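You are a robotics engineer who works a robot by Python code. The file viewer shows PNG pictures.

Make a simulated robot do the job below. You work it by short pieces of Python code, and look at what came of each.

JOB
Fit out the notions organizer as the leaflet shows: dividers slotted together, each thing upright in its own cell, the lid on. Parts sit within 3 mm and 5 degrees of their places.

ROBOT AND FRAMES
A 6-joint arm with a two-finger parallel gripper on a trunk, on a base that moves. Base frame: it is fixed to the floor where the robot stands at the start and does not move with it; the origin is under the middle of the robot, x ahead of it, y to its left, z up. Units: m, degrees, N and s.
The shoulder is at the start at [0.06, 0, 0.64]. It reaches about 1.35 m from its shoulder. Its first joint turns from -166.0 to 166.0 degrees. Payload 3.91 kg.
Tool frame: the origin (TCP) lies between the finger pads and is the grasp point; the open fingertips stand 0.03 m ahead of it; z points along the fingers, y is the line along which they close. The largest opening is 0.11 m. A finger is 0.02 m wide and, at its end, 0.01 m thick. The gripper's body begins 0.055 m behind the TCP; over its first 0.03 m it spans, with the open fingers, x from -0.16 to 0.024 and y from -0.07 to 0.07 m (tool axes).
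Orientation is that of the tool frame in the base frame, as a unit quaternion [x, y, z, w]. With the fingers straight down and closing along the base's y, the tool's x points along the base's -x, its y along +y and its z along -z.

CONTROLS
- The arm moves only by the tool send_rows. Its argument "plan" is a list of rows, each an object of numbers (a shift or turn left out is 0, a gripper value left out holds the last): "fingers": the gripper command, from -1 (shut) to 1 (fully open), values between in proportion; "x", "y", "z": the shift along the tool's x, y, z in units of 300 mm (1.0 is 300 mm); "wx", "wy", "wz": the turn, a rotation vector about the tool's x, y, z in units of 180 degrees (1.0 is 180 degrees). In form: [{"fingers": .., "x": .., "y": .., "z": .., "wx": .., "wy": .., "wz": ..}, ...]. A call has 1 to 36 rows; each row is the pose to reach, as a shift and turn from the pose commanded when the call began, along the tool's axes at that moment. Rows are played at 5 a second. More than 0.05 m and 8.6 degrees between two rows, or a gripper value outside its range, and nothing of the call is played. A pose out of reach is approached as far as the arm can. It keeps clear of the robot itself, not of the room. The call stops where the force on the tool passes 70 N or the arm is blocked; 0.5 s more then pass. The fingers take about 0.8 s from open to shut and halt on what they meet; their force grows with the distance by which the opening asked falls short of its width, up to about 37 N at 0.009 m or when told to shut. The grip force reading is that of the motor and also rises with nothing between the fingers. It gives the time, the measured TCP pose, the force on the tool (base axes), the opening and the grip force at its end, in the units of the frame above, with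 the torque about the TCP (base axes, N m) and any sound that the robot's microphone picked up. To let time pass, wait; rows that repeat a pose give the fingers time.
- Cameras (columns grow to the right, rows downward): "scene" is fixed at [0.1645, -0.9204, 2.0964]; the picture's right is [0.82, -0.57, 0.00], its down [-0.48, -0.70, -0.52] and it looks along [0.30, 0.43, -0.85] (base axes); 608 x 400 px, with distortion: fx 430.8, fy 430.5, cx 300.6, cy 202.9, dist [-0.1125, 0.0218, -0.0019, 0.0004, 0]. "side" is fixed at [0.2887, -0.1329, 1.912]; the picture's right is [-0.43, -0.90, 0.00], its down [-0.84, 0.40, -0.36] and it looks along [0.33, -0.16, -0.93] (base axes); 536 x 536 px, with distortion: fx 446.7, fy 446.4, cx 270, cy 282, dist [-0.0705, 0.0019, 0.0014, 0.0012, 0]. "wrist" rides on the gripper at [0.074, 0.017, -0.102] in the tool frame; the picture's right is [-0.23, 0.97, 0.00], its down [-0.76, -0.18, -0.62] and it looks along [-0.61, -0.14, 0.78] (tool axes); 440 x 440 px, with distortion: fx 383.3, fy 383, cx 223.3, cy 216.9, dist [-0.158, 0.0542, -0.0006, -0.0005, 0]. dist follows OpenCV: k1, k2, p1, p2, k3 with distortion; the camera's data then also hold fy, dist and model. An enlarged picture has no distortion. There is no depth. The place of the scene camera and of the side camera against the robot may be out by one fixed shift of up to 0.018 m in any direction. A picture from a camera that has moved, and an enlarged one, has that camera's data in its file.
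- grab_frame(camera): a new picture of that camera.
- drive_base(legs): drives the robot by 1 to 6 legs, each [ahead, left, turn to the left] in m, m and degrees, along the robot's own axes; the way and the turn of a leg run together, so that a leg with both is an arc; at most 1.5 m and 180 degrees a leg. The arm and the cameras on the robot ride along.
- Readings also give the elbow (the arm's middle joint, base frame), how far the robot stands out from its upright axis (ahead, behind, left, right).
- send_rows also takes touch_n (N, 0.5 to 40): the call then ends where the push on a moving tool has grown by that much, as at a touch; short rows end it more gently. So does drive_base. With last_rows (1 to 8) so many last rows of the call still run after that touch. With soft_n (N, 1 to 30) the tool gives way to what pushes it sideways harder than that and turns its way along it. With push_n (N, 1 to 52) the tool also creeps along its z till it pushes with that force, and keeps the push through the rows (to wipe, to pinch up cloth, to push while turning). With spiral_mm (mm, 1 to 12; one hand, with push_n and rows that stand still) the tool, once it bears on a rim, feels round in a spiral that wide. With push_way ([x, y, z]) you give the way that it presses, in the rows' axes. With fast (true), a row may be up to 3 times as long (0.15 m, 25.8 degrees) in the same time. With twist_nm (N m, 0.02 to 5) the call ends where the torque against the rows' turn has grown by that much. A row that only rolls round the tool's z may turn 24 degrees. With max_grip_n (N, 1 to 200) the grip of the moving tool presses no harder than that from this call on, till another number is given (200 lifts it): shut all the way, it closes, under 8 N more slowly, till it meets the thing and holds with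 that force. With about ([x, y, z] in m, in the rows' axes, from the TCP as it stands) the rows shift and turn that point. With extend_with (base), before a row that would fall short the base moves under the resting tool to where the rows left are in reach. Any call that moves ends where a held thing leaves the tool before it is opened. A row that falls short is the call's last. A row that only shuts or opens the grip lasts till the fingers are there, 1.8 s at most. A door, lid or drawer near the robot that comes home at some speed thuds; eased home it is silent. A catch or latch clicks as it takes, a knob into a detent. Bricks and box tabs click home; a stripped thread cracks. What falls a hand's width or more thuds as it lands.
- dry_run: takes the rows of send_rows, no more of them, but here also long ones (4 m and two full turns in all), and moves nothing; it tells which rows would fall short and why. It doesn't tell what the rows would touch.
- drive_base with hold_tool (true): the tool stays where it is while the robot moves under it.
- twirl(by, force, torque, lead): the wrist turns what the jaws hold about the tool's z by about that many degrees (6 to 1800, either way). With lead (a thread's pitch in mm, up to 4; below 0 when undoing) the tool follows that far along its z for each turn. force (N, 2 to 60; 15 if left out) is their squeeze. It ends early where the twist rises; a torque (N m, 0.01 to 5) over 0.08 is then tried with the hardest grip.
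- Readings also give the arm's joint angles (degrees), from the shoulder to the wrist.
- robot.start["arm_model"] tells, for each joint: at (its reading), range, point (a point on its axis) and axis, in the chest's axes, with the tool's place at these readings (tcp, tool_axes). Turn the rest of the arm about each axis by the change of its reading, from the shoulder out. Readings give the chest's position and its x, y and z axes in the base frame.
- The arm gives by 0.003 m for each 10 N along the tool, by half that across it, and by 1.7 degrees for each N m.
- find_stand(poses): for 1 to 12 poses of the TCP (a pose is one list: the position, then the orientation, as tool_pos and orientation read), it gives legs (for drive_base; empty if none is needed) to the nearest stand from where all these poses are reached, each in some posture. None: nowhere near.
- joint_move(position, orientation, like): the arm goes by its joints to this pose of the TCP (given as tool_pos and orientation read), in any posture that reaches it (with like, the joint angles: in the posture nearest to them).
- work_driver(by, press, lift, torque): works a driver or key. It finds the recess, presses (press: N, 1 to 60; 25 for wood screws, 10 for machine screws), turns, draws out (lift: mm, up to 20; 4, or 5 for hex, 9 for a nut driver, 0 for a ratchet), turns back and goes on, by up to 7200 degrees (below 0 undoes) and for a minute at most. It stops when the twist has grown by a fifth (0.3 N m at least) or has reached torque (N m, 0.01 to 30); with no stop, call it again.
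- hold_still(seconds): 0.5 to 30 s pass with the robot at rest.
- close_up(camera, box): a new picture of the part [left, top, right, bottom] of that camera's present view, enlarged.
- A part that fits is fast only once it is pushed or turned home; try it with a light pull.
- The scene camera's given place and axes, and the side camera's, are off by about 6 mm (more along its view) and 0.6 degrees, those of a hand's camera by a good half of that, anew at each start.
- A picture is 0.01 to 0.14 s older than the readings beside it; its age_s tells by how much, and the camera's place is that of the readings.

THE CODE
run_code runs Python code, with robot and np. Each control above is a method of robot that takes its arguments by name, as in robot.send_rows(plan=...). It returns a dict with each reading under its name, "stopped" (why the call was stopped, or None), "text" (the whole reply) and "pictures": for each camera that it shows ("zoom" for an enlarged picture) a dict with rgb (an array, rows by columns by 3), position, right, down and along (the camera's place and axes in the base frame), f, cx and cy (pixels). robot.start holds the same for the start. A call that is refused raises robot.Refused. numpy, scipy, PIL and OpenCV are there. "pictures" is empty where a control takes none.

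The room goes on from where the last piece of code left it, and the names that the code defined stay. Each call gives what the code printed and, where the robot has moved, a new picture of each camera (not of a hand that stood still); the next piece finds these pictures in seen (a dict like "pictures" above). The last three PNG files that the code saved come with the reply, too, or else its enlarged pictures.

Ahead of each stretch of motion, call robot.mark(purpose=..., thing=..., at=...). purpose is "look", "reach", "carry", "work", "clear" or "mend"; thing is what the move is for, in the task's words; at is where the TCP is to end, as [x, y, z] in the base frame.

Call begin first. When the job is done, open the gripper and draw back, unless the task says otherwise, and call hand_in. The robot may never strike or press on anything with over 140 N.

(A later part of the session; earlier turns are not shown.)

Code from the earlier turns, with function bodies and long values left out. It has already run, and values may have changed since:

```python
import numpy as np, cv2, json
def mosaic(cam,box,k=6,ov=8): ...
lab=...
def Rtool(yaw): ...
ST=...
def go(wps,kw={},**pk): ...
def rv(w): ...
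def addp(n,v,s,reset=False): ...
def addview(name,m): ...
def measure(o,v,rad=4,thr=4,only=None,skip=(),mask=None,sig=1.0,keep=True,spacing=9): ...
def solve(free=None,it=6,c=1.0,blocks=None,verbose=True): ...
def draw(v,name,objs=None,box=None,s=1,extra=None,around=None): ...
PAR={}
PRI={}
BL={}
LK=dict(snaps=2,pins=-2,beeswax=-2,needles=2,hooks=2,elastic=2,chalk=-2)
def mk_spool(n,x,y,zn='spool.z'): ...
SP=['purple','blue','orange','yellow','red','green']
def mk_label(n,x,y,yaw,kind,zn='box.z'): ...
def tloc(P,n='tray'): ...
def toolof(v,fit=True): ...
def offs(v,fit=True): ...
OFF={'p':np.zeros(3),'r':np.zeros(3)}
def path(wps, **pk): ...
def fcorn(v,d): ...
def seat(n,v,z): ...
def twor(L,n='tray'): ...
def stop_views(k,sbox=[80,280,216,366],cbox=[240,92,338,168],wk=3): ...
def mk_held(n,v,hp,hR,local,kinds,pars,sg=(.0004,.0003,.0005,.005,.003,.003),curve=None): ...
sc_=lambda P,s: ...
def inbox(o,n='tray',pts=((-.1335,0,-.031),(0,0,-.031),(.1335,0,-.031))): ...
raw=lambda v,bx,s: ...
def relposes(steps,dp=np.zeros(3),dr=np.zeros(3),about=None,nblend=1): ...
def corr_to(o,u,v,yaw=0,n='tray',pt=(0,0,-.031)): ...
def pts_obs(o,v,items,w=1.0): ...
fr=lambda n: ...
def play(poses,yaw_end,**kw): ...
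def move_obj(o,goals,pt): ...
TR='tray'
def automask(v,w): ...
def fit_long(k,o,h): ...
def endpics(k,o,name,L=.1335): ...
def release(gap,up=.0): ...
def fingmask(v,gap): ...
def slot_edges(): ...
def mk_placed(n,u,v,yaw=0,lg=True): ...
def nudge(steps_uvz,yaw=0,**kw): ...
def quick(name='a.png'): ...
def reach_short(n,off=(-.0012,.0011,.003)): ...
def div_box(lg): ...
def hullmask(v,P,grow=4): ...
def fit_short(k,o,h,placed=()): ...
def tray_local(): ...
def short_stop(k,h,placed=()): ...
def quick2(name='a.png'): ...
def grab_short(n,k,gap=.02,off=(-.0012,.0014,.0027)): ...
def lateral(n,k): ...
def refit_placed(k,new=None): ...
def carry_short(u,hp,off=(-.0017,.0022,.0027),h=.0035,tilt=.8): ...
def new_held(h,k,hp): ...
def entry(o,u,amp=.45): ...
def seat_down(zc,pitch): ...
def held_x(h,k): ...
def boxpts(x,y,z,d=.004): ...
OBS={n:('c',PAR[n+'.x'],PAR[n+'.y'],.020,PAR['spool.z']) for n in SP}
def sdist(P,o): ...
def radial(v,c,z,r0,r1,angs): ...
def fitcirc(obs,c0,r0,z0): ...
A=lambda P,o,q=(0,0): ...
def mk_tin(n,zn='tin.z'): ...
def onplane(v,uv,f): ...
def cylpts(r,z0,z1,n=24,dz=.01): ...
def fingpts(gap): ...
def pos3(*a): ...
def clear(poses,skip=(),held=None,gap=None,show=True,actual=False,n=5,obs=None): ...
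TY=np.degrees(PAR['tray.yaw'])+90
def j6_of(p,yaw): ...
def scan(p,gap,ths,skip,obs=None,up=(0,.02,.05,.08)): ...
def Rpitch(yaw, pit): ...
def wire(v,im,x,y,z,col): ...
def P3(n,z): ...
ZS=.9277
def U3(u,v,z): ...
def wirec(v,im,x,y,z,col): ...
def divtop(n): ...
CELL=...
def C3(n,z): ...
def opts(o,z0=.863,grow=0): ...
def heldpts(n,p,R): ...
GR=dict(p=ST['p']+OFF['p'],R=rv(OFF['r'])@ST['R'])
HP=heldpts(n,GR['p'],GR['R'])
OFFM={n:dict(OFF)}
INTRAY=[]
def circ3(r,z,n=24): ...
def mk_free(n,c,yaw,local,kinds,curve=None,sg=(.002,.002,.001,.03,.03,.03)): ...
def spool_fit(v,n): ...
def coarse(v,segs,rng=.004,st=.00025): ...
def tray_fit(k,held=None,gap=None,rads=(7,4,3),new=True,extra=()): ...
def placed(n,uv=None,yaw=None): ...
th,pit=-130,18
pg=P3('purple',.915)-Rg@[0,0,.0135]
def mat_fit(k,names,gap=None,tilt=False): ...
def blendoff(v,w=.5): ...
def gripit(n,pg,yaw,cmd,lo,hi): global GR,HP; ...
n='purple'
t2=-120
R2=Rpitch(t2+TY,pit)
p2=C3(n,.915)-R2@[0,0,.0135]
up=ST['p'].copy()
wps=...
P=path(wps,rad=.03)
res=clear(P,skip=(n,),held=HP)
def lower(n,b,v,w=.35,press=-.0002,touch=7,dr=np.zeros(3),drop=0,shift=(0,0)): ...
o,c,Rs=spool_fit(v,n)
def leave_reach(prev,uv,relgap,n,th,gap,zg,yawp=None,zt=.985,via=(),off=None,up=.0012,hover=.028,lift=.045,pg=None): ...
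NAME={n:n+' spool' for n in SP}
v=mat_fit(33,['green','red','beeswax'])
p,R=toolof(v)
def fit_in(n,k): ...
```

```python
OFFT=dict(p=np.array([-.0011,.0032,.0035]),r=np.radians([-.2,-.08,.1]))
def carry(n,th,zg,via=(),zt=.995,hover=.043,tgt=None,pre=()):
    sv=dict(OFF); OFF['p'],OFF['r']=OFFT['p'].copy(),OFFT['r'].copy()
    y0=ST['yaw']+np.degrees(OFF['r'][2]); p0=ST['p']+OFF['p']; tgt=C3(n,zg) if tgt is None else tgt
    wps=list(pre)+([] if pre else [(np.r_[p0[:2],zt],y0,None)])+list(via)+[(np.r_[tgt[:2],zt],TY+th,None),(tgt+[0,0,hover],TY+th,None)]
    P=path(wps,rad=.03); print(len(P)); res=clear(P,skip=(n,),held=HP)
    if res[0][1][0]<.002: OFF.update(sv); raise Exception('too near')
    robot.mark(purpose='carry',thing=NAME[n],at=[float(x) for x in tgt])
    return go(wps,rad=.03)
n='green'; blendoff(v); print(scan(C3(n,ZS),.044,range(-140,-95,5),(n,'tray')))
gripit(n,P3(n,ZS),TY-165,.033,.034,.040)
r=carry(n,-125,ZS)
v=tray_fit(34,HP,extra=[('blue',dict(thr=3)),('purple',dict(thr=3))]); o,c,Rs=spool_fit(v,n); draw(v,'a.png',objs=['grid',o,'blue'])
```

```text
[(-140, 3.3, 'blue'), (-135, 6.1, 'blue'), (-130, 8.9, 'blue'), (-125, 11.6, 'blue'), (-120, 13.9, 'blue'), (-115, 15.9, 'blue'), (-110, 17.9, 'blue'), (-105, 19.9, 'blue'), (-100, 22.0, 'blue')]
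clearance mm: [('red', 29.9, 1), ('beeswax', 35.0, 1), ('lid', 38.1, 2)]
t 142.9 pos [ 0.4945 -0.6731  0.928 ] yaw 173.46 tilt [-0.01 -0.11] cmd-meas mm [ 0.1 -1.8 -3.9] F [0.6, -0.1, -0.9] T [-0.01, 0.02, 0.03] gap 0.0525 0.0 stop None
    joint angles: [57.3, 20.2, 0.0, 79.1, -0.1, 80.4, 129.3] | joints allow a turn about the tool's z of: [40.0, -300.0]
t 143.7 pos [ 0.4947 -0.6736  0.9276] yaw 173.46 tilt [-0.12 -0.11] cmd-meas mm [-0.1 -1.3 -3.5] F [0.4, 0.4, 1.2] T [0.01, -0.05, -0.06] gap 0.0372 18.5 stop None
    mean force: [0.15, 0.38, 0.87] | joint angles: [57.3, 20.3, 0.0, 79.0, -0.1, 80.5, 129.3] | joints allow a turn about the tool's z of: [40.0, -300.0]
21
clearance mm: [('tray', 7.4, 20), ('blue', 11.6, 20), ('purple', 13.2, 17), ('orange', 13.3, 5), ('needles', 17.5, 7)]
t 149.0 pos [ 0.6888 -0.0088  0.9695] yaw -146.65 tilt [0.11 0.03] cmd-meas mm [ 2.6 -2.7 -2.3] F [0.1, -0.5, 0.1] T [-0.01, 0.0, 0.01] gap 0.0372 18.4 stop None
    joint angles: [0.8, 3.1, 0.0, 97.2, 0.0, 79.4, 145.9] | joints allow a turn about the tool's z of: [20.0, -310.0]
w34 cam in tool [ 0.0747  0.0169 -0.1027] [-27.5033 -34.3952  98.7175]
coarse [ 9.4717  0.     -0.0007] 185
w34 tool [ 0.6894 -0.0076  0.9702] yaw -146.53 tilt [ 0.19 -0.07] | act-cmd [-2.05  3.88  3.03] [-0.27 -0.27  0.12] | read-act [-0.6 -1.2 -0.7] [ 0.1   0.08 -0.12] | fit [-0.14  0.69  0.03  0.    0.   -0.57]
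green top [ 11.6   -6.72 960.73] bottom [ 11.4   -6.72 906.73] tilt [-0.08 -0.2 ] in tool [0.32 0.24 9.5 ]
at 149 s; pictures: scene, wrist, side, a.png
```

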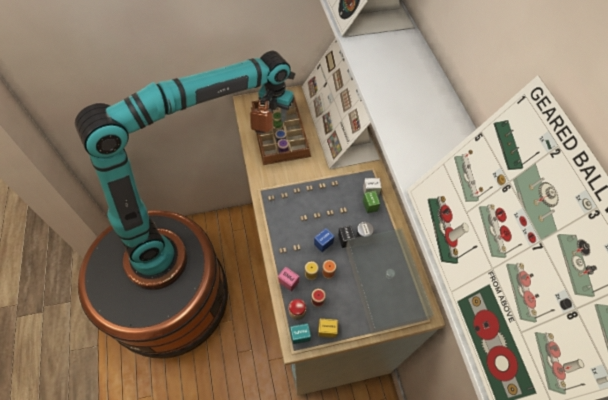

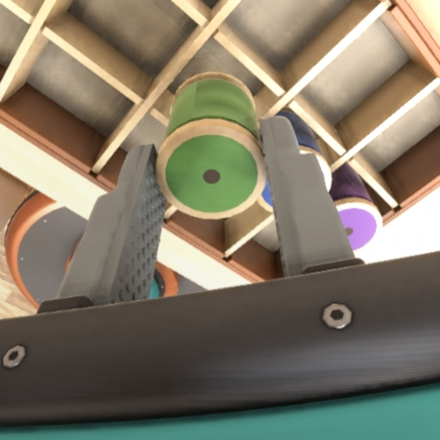

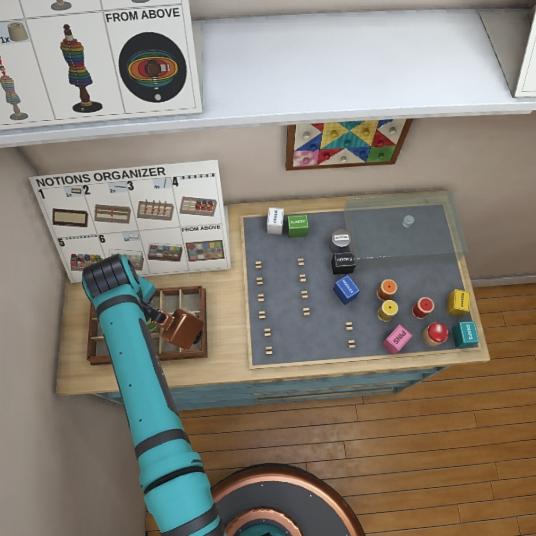

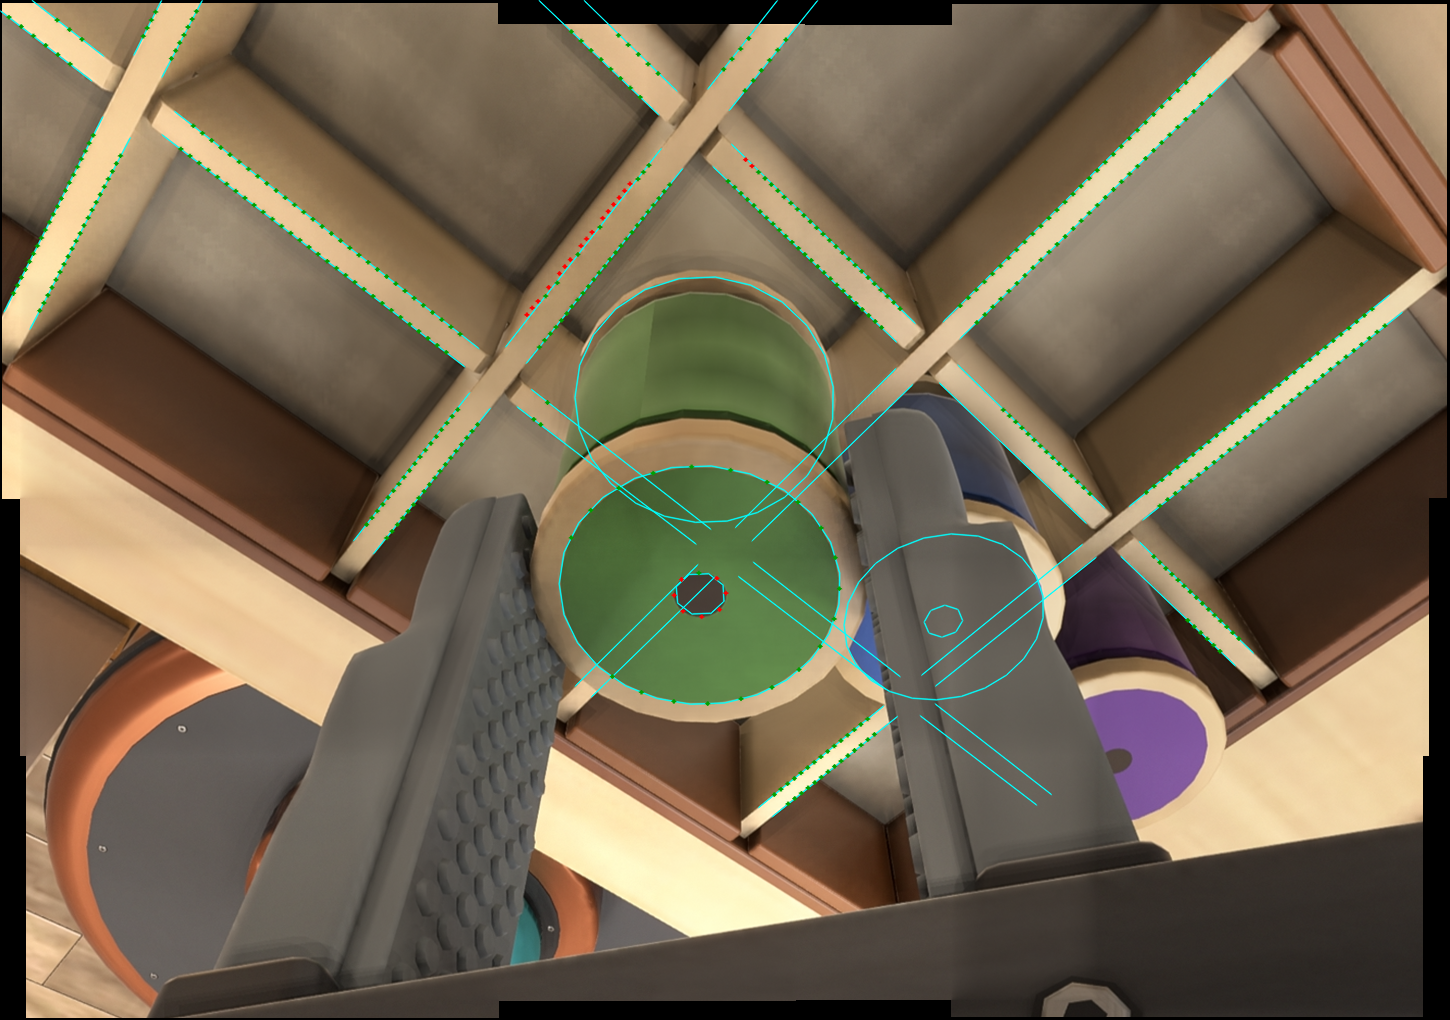

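```python
def lower2(n,b,v,dead=.0007,**kw):
    """correct only what is beyond the joints' dead band"""
    e=(tloc(b[None])[0][:2]-np.array(CELL[n])*1e-3); keep=np.clip(e,-dead,dead)*1e3
    return lower(n,b,v,w=1,shift=keep,**kw)
def check_down(n,k,tol=2.0):
    v=tray_fit(k,HP); o,c,Rs=spool_fit(v,n); uv=tloc(c[None])[0][:2]*1e3
    assert np.linalg.norm(uv-CELL[n])<tol and c[2]<.9195 and ST['last']['contact_force'][2]>1, 'look'
    return uv
r=lower2(n,c+Rs@[0,0,-.054],v)
uv=check_down(n,35)
r=leave_reach('green',uv,.044,'yellow',-165,.052,ZS)
v=mat_fit(36,['yellow','orange','pins'])
p,R=toolof(v); print('err',(p-P3('yellow',ZS))*1e3)
def tray_views(k): addview('s%d'%k,mosaic('side',[80,280,216,366],6)); addview('c%d'%k,mosaic('scene',[240,92,338,168],6))
tray_views(36); fit_in('green',36); draw('s36','b.png',objs=INTRAY)
```

```text
correction [  0.02  -0.01 -43.76]
t 151.4 pos [ 0.6891 -0.012   0.9278] yaw -146.65 tilt [0.22 0.07] cmd-meas mm [ 2.4  0.5 -4.4] F [0.6, 0.0, 1.2] T [0.01, 0.0, 0.01] gap 0.0372 18.4 stop None
    joint angles: [1.0, 3.6, 0.0, 100.9, 0.0, 75.0, 145.7] | joints allow a turn about the tool's z of: [20.0, -310.0]
w35 cam in tool [ 0.0764  0.0158 -0.1024] [-27.5698 -34.5288  98.7033]
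coarse [9.3256 0.0003 0.0003] 137
w35 tool [ 0.69   -0.0099  0.9279] yaw -146.53 tilt [ 0.17 -0.06] | act-cmd [-1.48  1.55  4.45] [-0.26 -0.25  0.11] | read-act [-0.9 -2.1 -0.1] [ 0.12 -0.05 -0.11] | fit [-0.42 -0.26 -0.42  0.    0.   -0.31]
green top [ 13.55  -5.33 918.39] bottom [ 13.36  -5.34 864.39] tilt [-0.06 -0.19] in tool [0.31 0.24 9.51]
17
clearance mm: [('blue', 10.6, 0), ('yellow', 15.3, 16), ('orange', 24.7, 16), ('purple', 31.8, 2), ('red', 33.1, 16)]
t 152.2 pos [ 0.6902 -0.0104  0.9277] yaw -146.65 tilt [ 0.14 -0.08] cmd-meas mm [ 1.3 -1.1 -3.1] F [-0.1, -0.5, 0.1] T [-0.01, -0.03, -0.01] gap 0.0432 0.1 stop None
    joint angles: [0.9, 3.6, 0.0, 101.0, -0.1, 75.0, 145.7] | joints allow a turn about the tool's z of: [20.0, -310.0]
t 156.9 pos [ 0.4724 -0.5413  0.9553] yaw 173.23 tilt [ 0.1  -0.24] cmd-meas mm [ 0.9 -0.1 -3.6] F [0.0, 0.5, -0.6] T [-0.04, 0.0, -0.01] gap 0.0518 0.1 stop None
    joint angles: [52.7, 8.2, 0.0, 92.7, 0.0, 78.8, 133.9] | joints allow a turn about the tool's z of: [30.0, -300.0]
w36 cam in tool [ 0.0739  0.0165 -0.0993] [-27.3806 -34.4953  98.6101]
coarse [ 8.3084  0.0003 -0.0007] 500
w36 tool [ 0.4732 -0.5404  0.9546] yaw 173.42 tilt [ 0.14 -0.2 ] | act-cmd [-0.1   0.97  2.87] [-0.2  -0.29  0.17] | read-act [-0.8 -0.9  0.7] [-0.03  0.04 -0.19] | fit [ 0.63  0.31  2.03  0.    0.   -0.34]
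err [ 1.1008 -0.6331 26.8731]
green at [13.87 -6.18] off [ 1.87 -0.18] z 916.98
at 157 s; pictures: scene, wrist, side, a.png, b.png
```

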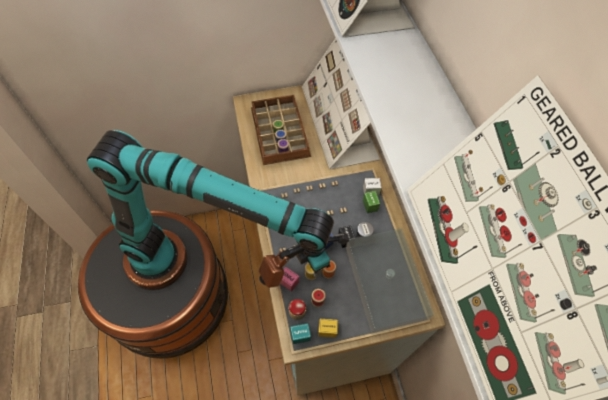

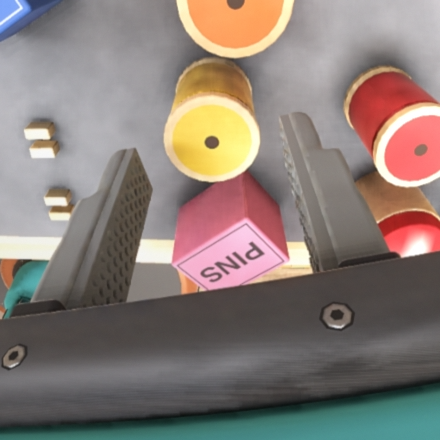

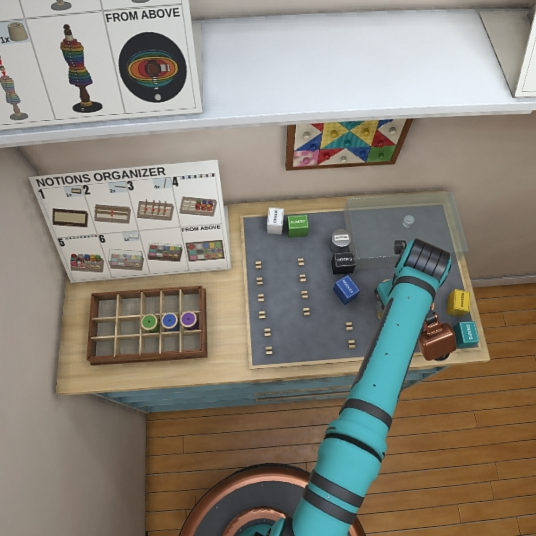

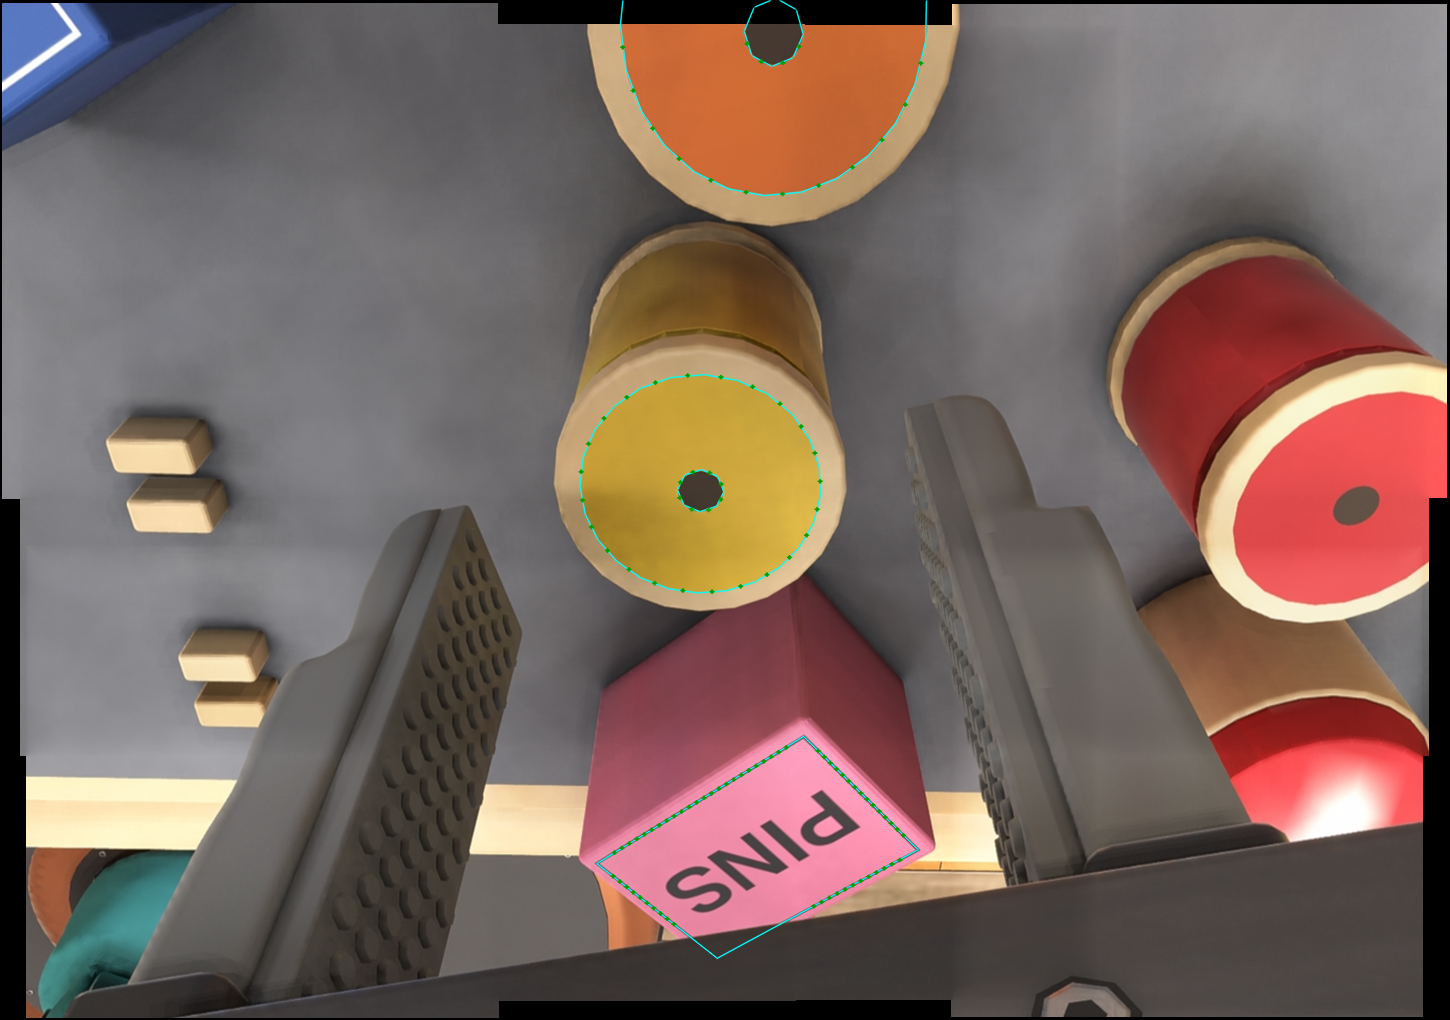

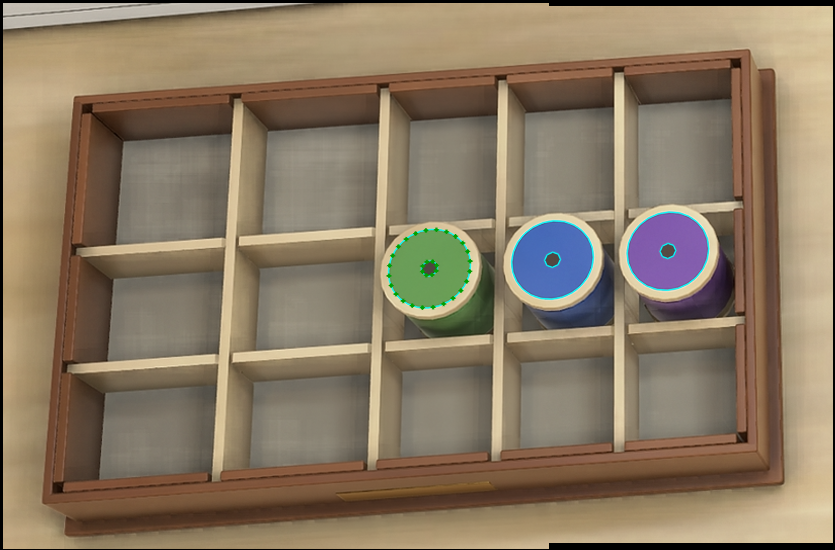

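```python
OFFT=dict(p=np.array([-.0013,.0025,.0034]),r=np.radians([-.2,-.15,.1]))
n='yellow'; blendoff(v); print(scan(C3(n,ZS),.044,range(-150,-115,5),(n,'tray')))
gripit(n,P3(n,ZS),TY-165,.033,.034,.040)
r=carry(n,-140,ZS)
v=tray_fit(37,HP,extra=[(k,dict(thr=3)) for k in('blue','purple','green')]); o,c,Rs=spool_fit(v,n); draw(v,'a.png',objs=['grid',o]+INTRAY)
```

```text
[(-150, 12.7, 'purple'), (-145, 10.5, 'purple'), (-140, 8.1, 'purple'), (-135, 5.3, 'purple'), (-130, 2.5, 'purple'), (-125, -0.2, 'purple'), (-120, -2.5, 'purple')]
clearance mm: [('orange', 20.4, 1), ('red', 26.6, 2), ('pins', 39.9, 2)]
t 158.0 pos [ 0.4719 -0.5394  0.9269] yaw 173.35 tilt [ 0.1  -0.24] cmd-meas mm [ 0.9 -1.7 -2.6] F [0.0, 0.3, 0.1] T [0.0, 0.0, 0.0] gap 0.0518 0.0 stop None
    joint angles: [52.7, 8.4, 0.0, 95.3, 0.1, 76.1, 133.9] | joints allow a turn about the tool's z of: [30.0, -300.0]
t 158.7 pos [ 0.4723 -0.5391  0.9268] yaw 173.23 tilt [-0.01 -0.23] cmd-meas mm [ 0.5 -2.  -2.5] F [-0.5, 0.2, 1.7] T [-0.07, 0.04, 0.0] gap 0.0375 17.5 stop None
    mean force: [-0.5, -0.25, 1.0] | joint angles: [52.6, 8.4, 0.0, 95.3, -0.1, 76.1, 134.0] | joints allow a turn about the tool's z of: [30.0, -300.0]
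16
clearance mm: [('tray', 7.4, 15), ('purple', 9.8, 15), ('orange', 16.3, 0), ('pins', 25.2, 0), ('needles', 27.9, 4)]
t 163.0 pos [ 0.6092 -0.081   0.9714] yaw -161.47 tilt [0.3  0.28] cmd-meas mm [ 2.5 -1.4 -4.1] F [-0.1, 0.3, -0.8] T [-0.03, -0.01, -0.02] gap 0.0375 18.0 stop None
    joint angles: [8.3, -3.9, 0.0, 104.7, 0.1, 78.8, 153.1] | joints allow a turn about the tool's z of: [20.0, -320.0]
w37 cam in tool [ 0.0769  0.0161 -0.1017] [-27.6377 -34.3831  98.7451]
coarse [ 9.0156  0.0013 -0.0002] 52
w37 tool [ 0.6103 -0.0788  0.9704] yaw -161.39 tilt [0.3  0.06] | act-cmd [-1.44  3.61  3.06] [-0.14 -0.45  0.26] | read-act [-1.1 -2.2  1. ] [ 0.23 -0.   -0.08] | fit [-1.48  0.53 -0.84  0.    0.   -1.1 ]
yellow top [106.33 -53.38 960.83] bottom [106.09 -53.36 906.83] tilt [-0.11 -0.22] in tool [1.28 0.21 9.54]
at 163 s; pictures: scene, wrist, side, a.png
```

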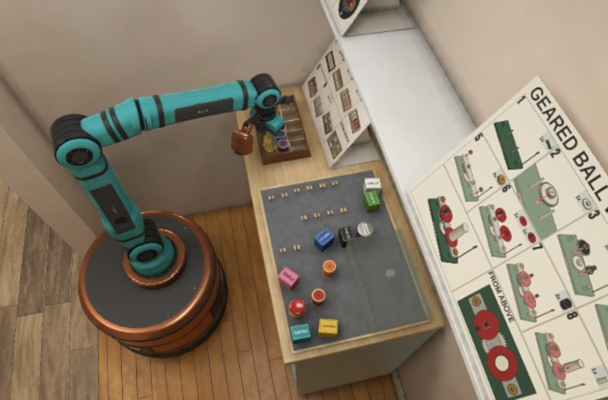

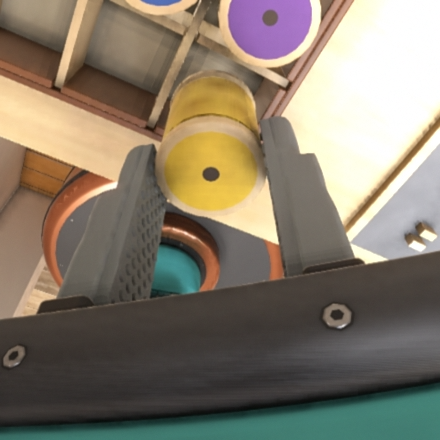

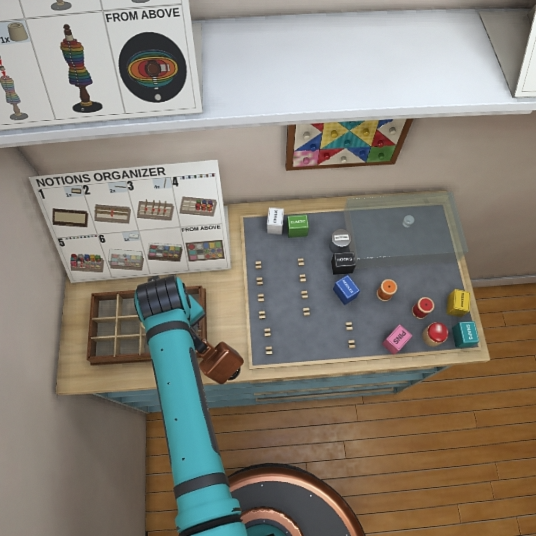

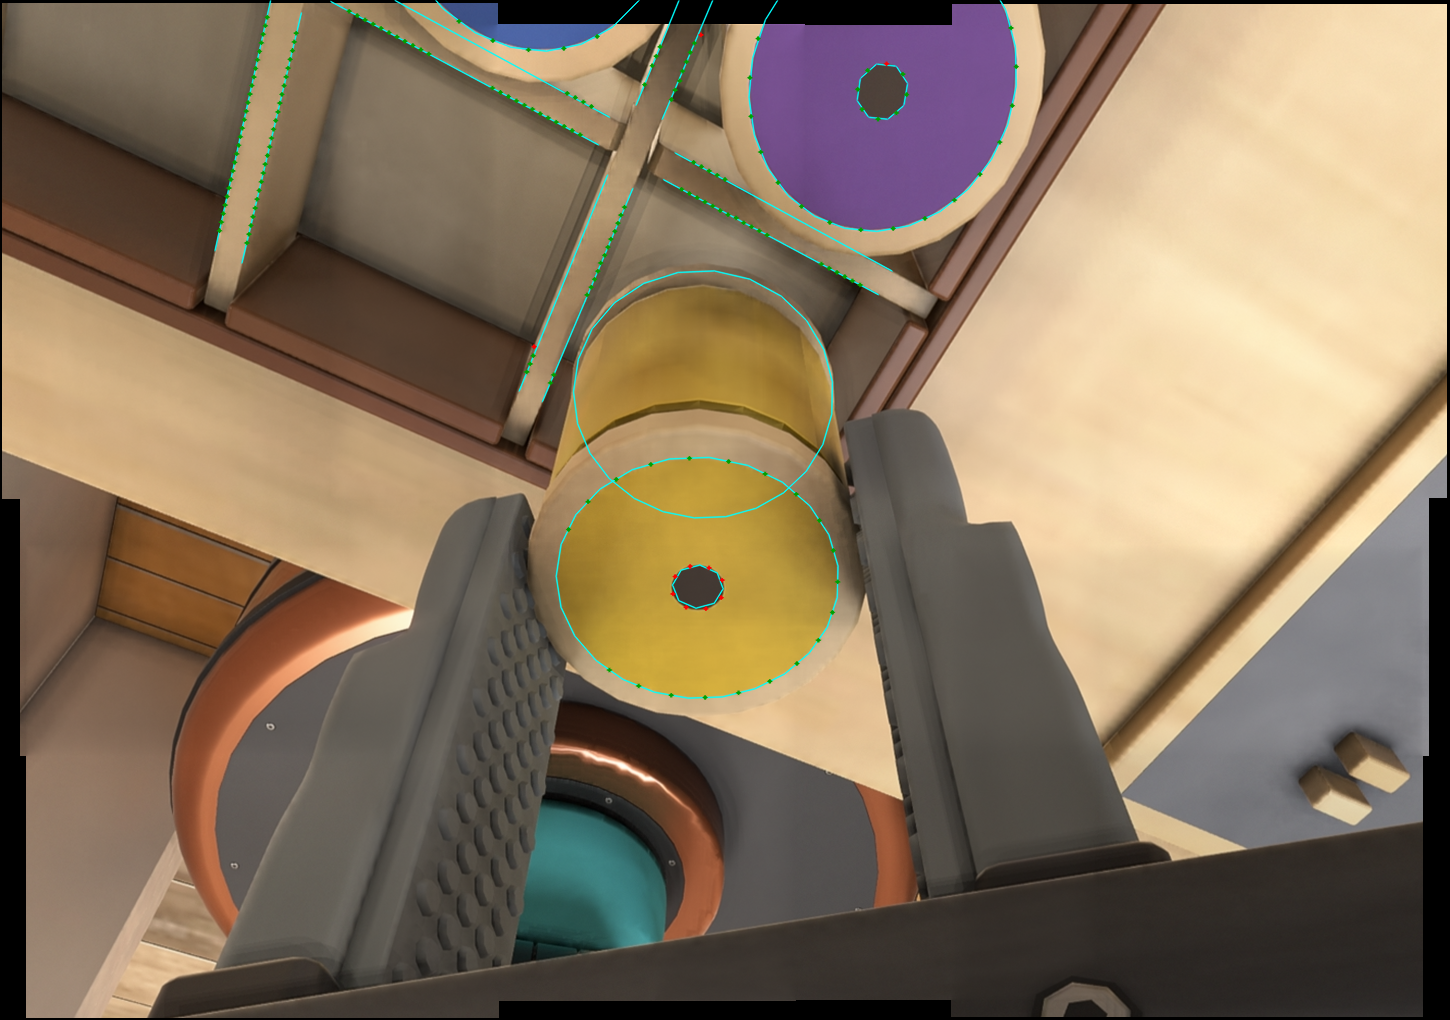

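```python
BIAS=(-.3,.5)
r=lower(n,c+Rs@[0,0,-.054],v,w=0,shift=BIAS,press=0)
uv=check_down(n,38)
r=leave_reach('yellow',uv,.044,'orange',-165,.052,ZS,off=(np.array([-.0008,.0012,.0033]),np.radians([-.1,-.2,.2])))
v=mat_fit(39,['orange','red','pins'])
p,R=toolof(v); print('err',(p-P3('orange',ZS))*1e3)
tray_views(39); fit_in('yellow',39); draw('s39','b.png',objs=INTRAY)
print(scan(C3('orange',ZS),.043,range(-144,-125,2),('orange','tray')))
```

```text
correction [ -0.86  -0.33 -44.05]
t 165.5 pos [ 0.6094 -0.0825  0.9284] yaw -161.36 tilt [ 0.24 -0.08] cmd-meas mm [ 1.5 -0.3 -5.1] F [0.1, 0.2, 4.2] T [-0.1, -0.01, 0.01] gap 0.0375 17.9 stop None
    joint angles: [8.5, -3.4, 0.0, 108.7, -0.1, 74.3, 153.0] | joints allow a turn about the tool's z of: [20.0, -320.0]
w38 cam in tool [ 0.0744  0.0166 -0.1007] [-27.5506 -34.5051  98.9505]
coarse [ 7.9558  0.001  -0.0012] 50
w38 tool [ 0.6091 -0.0811  0.9283] yaw -161.32 tilt [ 0.22 -0.25] | act-cmd [-1.79  1.71  5.07] [-0.45 -0.37  0.32] | read-act [ 0.3 -1.4  0.1] [ 0.18 -0.02 -0.03] | fit [-0.67  0.93  1.18  0.    0.    2.2 ]
yellow top [108.9  -53.68 918.8 ] bottom [108.94 -53.61 864.8 ] tilt [-0.05  0.07] in tool [1.29 0.22 9.52]
16
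clearance mm: [('purple', 9.0, 0), ('orange', 15.2, 15), ('needles', 37.3, 15), ('blue', 39.9, 0), ('red', 50.0, 15)]
t 166.2 pos [ 0.6077 -0.0803  0.9271] yaw -161.36 tilt [ 0.15 -0.21] cmd-meas mm [ 3.2 -2.5 -2.6] F [-0.2, -0.3, 0.2] T [0.04, -0.03, -0.01] gap 0.0446 0.0 stop None
    joint angles: [8.4, -3.4, 0.0, 108.8, -0.1, 74.3, 153.1] | joints allow a turn about the tool's z of: [20.0, -320.0]
t 170.4 pos [ 0.5188 -0.5672  0.9556] yaw 173.46 tilt [0.24 0.1 ] cmd-meas mm [ 0.9  0.3 -3.2] F [0.6, -0.1, 0.1] T [0.0, 0.03, 0.04] gap 0.0509 0.0 stop None
    joint angles: [51.2, 12.8, 0.0, 86.6, 0.2, 80.3, 135.4] | joints allow a turn about the tool's z of: [30.0, -300.0]
w39 cam in tool [ 0.0721  0.0173 -0.1017] [-27.5448 -34.5299  98.8129]
coarse [10.     -0.0007 -0.0005] 320
w39 tool [ 0.5174 -0.5665  0.9549] yaw 173.47 tilt [0.13 0.01] | act-cmd [-2.24  0.41  2.46] [-0.09 -0.33  0.22] | read-act [ 1.4 -0.7  0.7] [ 0.09 -0.1  -0.01] | fit [ 0.56  0.69 -0.48  0.    0.   -0.25]
err [-1.4382 -0.7945 27.1567]
yellow at [109.03 -54.56] off [ 1.03 -0.56] z 917.01 
[(-144, 1.0, 'yellow'), (-142, 2.0, 'yellow'), (-140, 3.0, 'yellow'), (-138, 4.1, 'yellow'), (-136, 3.8, 'blue'), (-134, 2.7, 'blue'), (-132, 1.6, 'blue'), (-130, 0.6, 'blue'), (-128, -0.4, 'blue'), (-126, -1.4, 'blue')]
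at 170 s; pictures: scene, wrist, side, a.png, b.png
```

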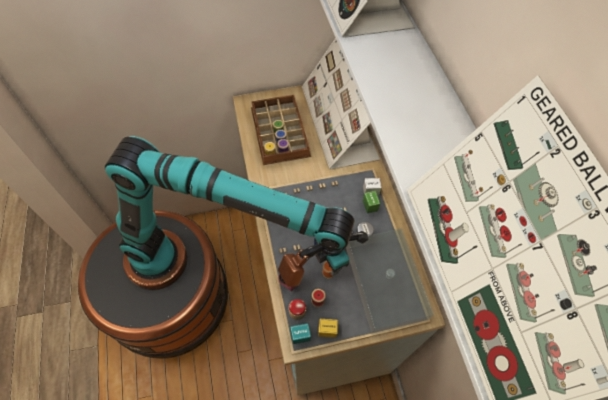

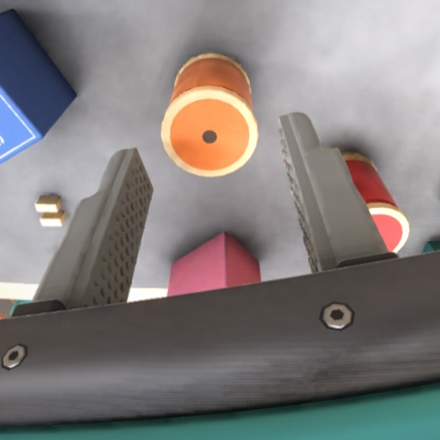

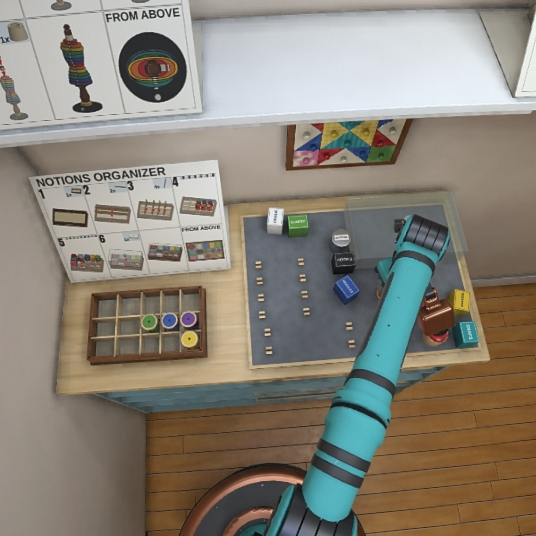

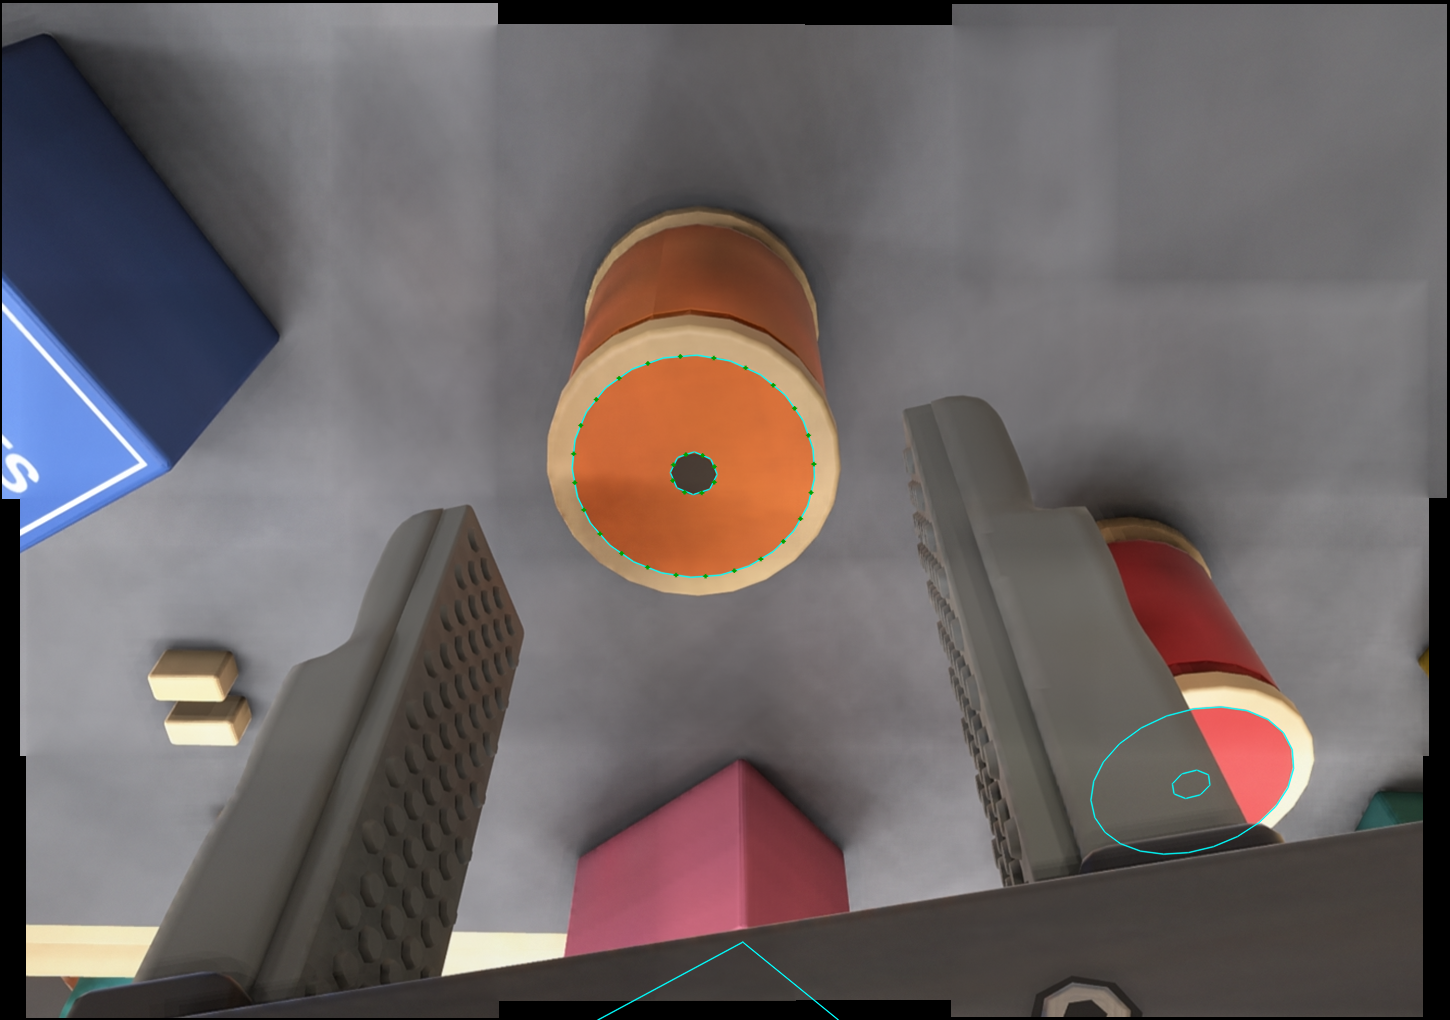

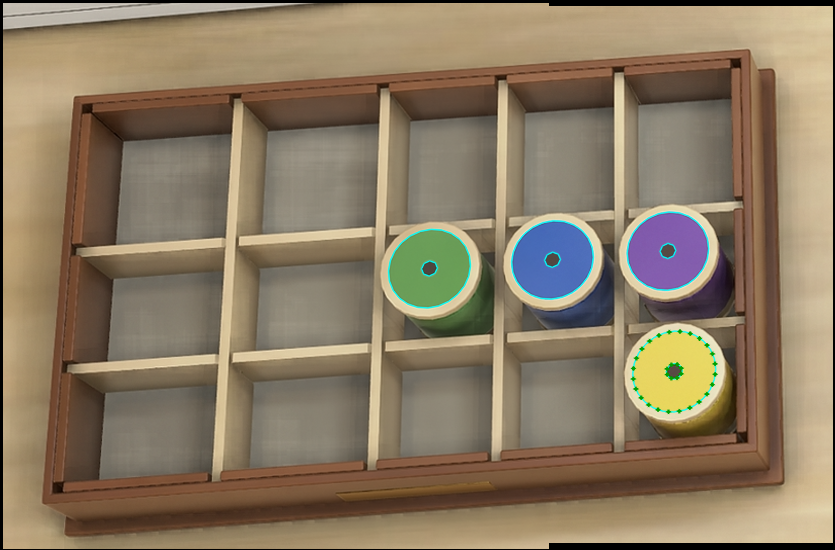

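```python
BIAS=(-.7,.5)
n='orange'; blendoff(v,.4)
gripit(n,P3(n,ZS),TY-165,.033,.034,.040)
r=carry(n,-137,ZS)
v=tray_fit(40,HP,extra=[(k,dict(thr=3)) for k in('blue','green','yellow')]); o,c,Rs=spool_fit(v,n); draw(v,'a.png',objs=['grid',o]+INTRAY)
```

```text
clearance mm: [('needles', 30.9, 2), ('red', 46.7, 2), ('lid', 53.7, 2)]
t 171.5 pos [ 0.5183 -0.5655  0.9291] yaw 173.46 tilt [0.24 0.1 ] cmd-meas mm [ 2.  -1.1 -4.4] F [-1.0, 0.4, -0.2] T [-0.02, 0.02, -0.01] gap 0.0509 0.0 stop None
    joint angles: [51.0, 13.1, 0.0, 89.1, 0.2, 77.6, 135.5] | joints allow a turn about the tool's z of: [30.0, -300.0]
t 172.1 pos [ 0.5182 -0.5636  0.9282] yaw 173.46 tilt [0.24 0.1 ] cmd-meas mm [ 2.1 -3.  -3.5] F [0.2, -0.5, 1.9] T [-0.01, 0.02, 0.0] gap 0.0378 17.4 stop None
    mean force: [0.18, -0.37, 0.38] | joint angles: [51.0, 13.0, 0.0, 89.2, 0.2, 77.5, 135.6] | joints allow a turn about the tool's z of: [30.0, -300.0]
17
clearance mm: [('tray', 7.4, 16), ('blue', 9.8, 16), ('yellow', 10.9, 16), ('purple', 13.4, 13), ('needles', 17.5, 4)]
t 176.5 pos [ 0.6259 -0.0366  0.9708] yaw -158.44 tilt [ 0.36 -0.05] cmd-meas mm [ 3.5 -1.2 -3.5] F [-0.1, 0.0, -0.9] T [0.03, -0.04, -0.02] gap 0.0378 18.0 stop None
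    joint angles: [3.6, -2.8, 0.0, 103.6, 0.1, 78.8, 154.8] | joints allow a turn about the tool's z of: [10.0, -320.0]
w40 cam in tool [ 0.0756  0.0173 -0.1011] [-27.1703 -34.5869  98.721 ]
coarse [ 8.613   0.0013 -0.0007] 71
w40 tool [ 0.6266 -0.0349  0.9704] yaw -158.41 tilt [0.42 0.15] | act-cmd [-2.75  2.91  3.07] [-0.05 -0.57  0.23] | read-act [-0.7 -1.7  0.4] [-0.2   0.06 -0.02] | fit [-1.04  0.71  0.54  0.    0.   -0.54]
orange top [ 59.56 -54.56 960.46] bottom [ 59.62 -54.18 906.47] tilt [-0.35  0.21] in tool [1.01 0.21 9.91]
at 177 s; pictures: scene, wrist, side, a.png
```

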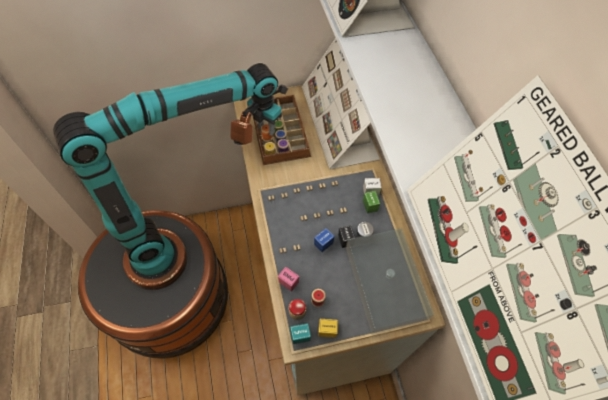

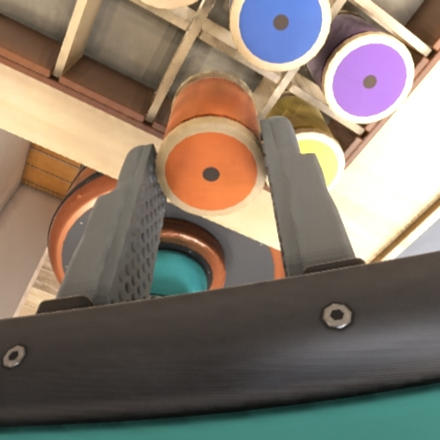

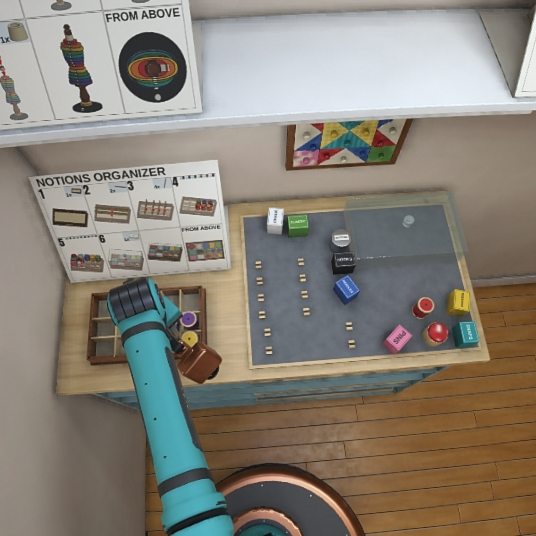

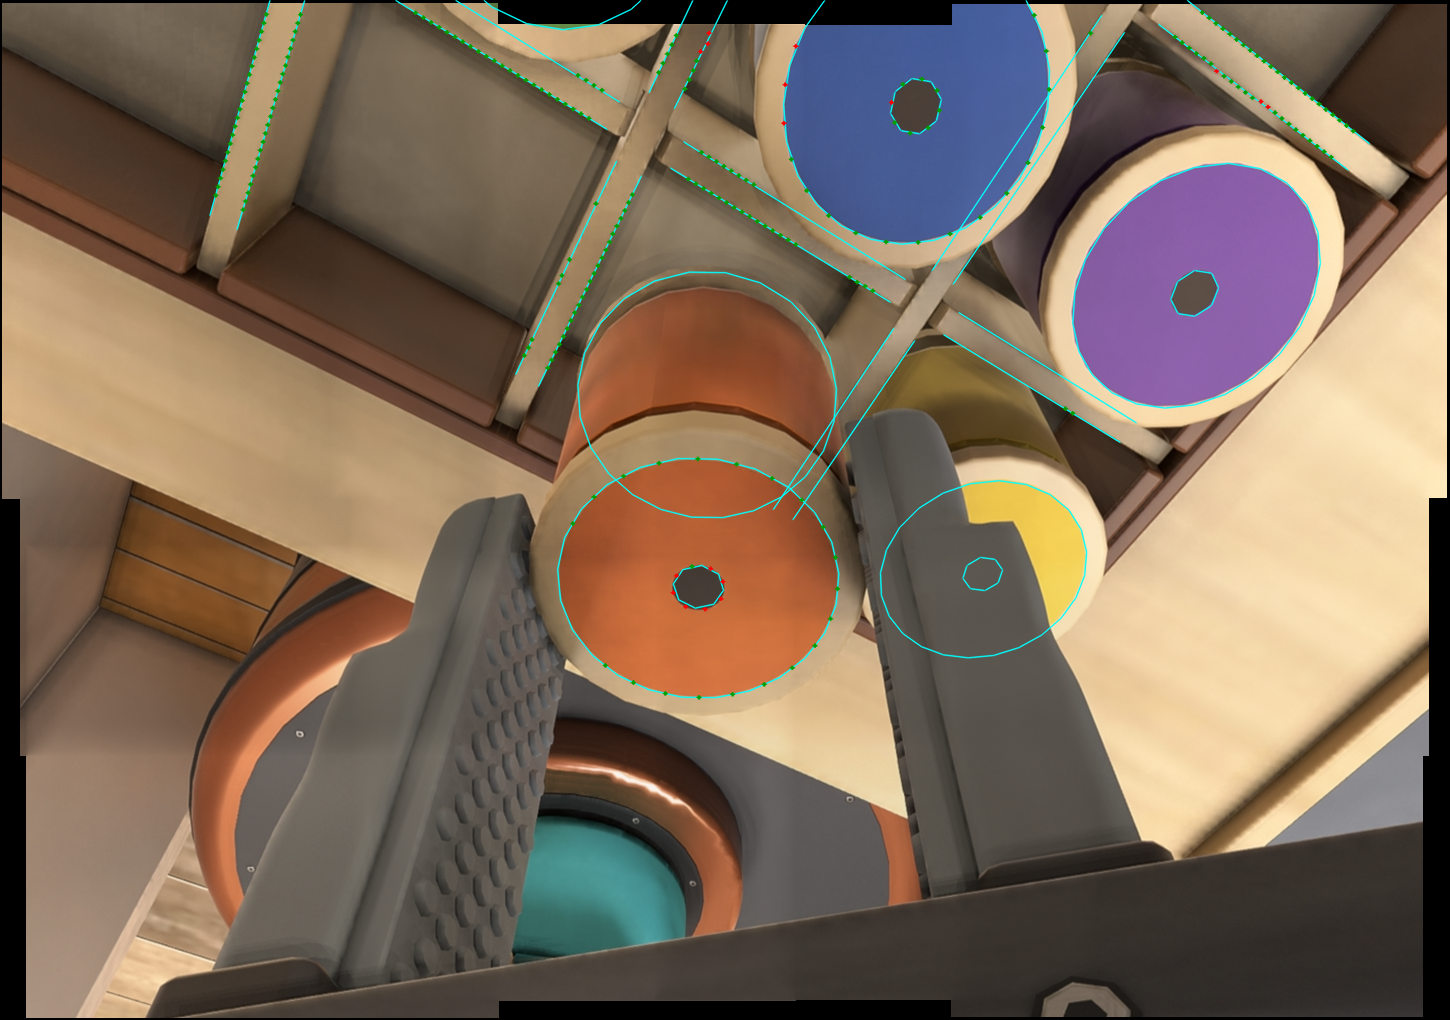

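```python
r=lower(n,c+Rs@[0,0,-.054],v,w=.25,shift=BIAS,press=0)
uv=check_down(n,41)
r=leave_reach('orange',uv,.0435,'red',-165,.052,ZS,off=(np.array([-.0012,.0012,.0031]),np.radians([-.1,-.2,.2])))
v=mat_fit(42,['red'])
p,R=toolof(v); print('err',(p-P3('red',ZS))*1e3)
tray_views(42)
for k in INTRAY: fit_in(k,42)
draw('s42','b.png',objs=INTRAY)
print(scan(C3('red',ZS),.043,range(-144,-125,2),('red','tray')))
```

```text
correction [ -0.34   0.36 -43.69]
t 178.9 pos [ 0.6258 -0.0367  0.9284] yaw -158.44 tilt [ 0.36 -0.05] cmd-meas mm [ 3.2 -0.7 -4.8] F [-0.2, -0.8, 3.4] T [-0.05, 0.1, 0.0] gap 0.0378 17.3 stop None
    joint angles: [3.7, -2.2, 0.0, 107.3, 0.0, 74.4, 154.8] | joints allow a turn about the tool's z of: [10.0, -320.0]
w41 cam in tool [ 0.0761  0.0173 -0.1019] [-27.3298 -34.7461  98.76  ]
coarse [9.2145 0.0005 0.    ] 54
w41 tool [ 0.6274 -0.0356  0.9285] yaw -158.43 tilt [0.24 0.08] | act-cmd [-1.63  1.81  4.9 ] [-0.12 -0.39  0.21] | read-act [-1.6 -1.1 -0.1] [-0.13 -0.12 -0.01] | fit [-0.33 -0.03  0.03  0.    0.    0.38]
orange top [ 59.98 -53.57 918.62] bottom [ 60.17 -53.3  864.62] tilt [-0.19  0.29] in tool [1.02 0.22 9.9 ]
18
clearance mm: [('yellow', 3.9, 0), ('blue', 4.9, 0), ('purple', 14.2, 0), ('red', 15.2, 17), ('beeswax', 35.7, 17)]
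t 179.7 pos [ 0.6288 -0.0366  0.9271] yaw -158.55 tilt [0. 0.] cmd-meas mm [ 0.2 -0.8 -2.3] F [-0.2, -0.3, -0.4] T [0.02, -0.06, 0.0] gap 0.0437 0.0 stop None
    joint angles: [3.7, -2.0, 0.0, 107.3, 0.0, 74.4, 154.8] | joints allow a turn about the tool's z of: [10.0, -320.0]
t 184.7 pos [ 0.4399 -0.6225  0.9549] yaw 173.35 tilt [-0.12 -0.11] cmd-meas mm [ 1.4 -0.4 -2.3] F [0.2, -0.1, 0.1] T [-0.01, 0.02, 0.02] gap 0.0519 0.0 stop None
    joint angles: [58.6, 13.0, 0.0, 86.4, 0.0, 80.5, 127.9] | joints allow a turn about the tool's z of: [40.0, -300.0]
w42 cam in tool [ 0.0745  0.0171 -0.1018] [-27.347  -34.5935  98.6083]
coarse [10.      0.0005 -0.0007] 320
w42 tool [ 0.4403 -0.6217  0.9556] yaw 173.51 tilt [-0.11  0.01] | act-cmd [-0.99  1.17  3.01] [-0.09 -0.09  0.26] | read-act [-0.4 -0.8 -0.7] [-0.11  0.01 -0.16] | fit [-0.2   0.62  0.87  0.    0.   -0.16]
err [ 0.2122 -0.0337 27.9073]
blue at [61.83 -6.23] off [ 1.83 -0.23] z 916.99 
purple at [106.92  -6.02] off [-1.08 -0.02] z 916.99 
green at [13.87 -6.18] off [ 1.87 -0.18] z 916.99 
yellow at [109.02 -54.55] off [ 1.02 -0.55] z 916.98 
orange at [ 60.66 -54.22] off [ 0.66 -0.22] z 916.98 
[(-142, 1.5, 'orange'), (-140, 2.5, 'orange'), (-138, 3.6, 'orange'), (-136, 3.8, 'green'), (-134, 2.7, 'green'), (-132, 1.6, 'green'), (-130, 0.6, 'green'), (-128, -0.4, 'green'), (-126, -1.3, 'green')]
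at 185 s; pictures: scene, wrist, side, a.png, b.png
```

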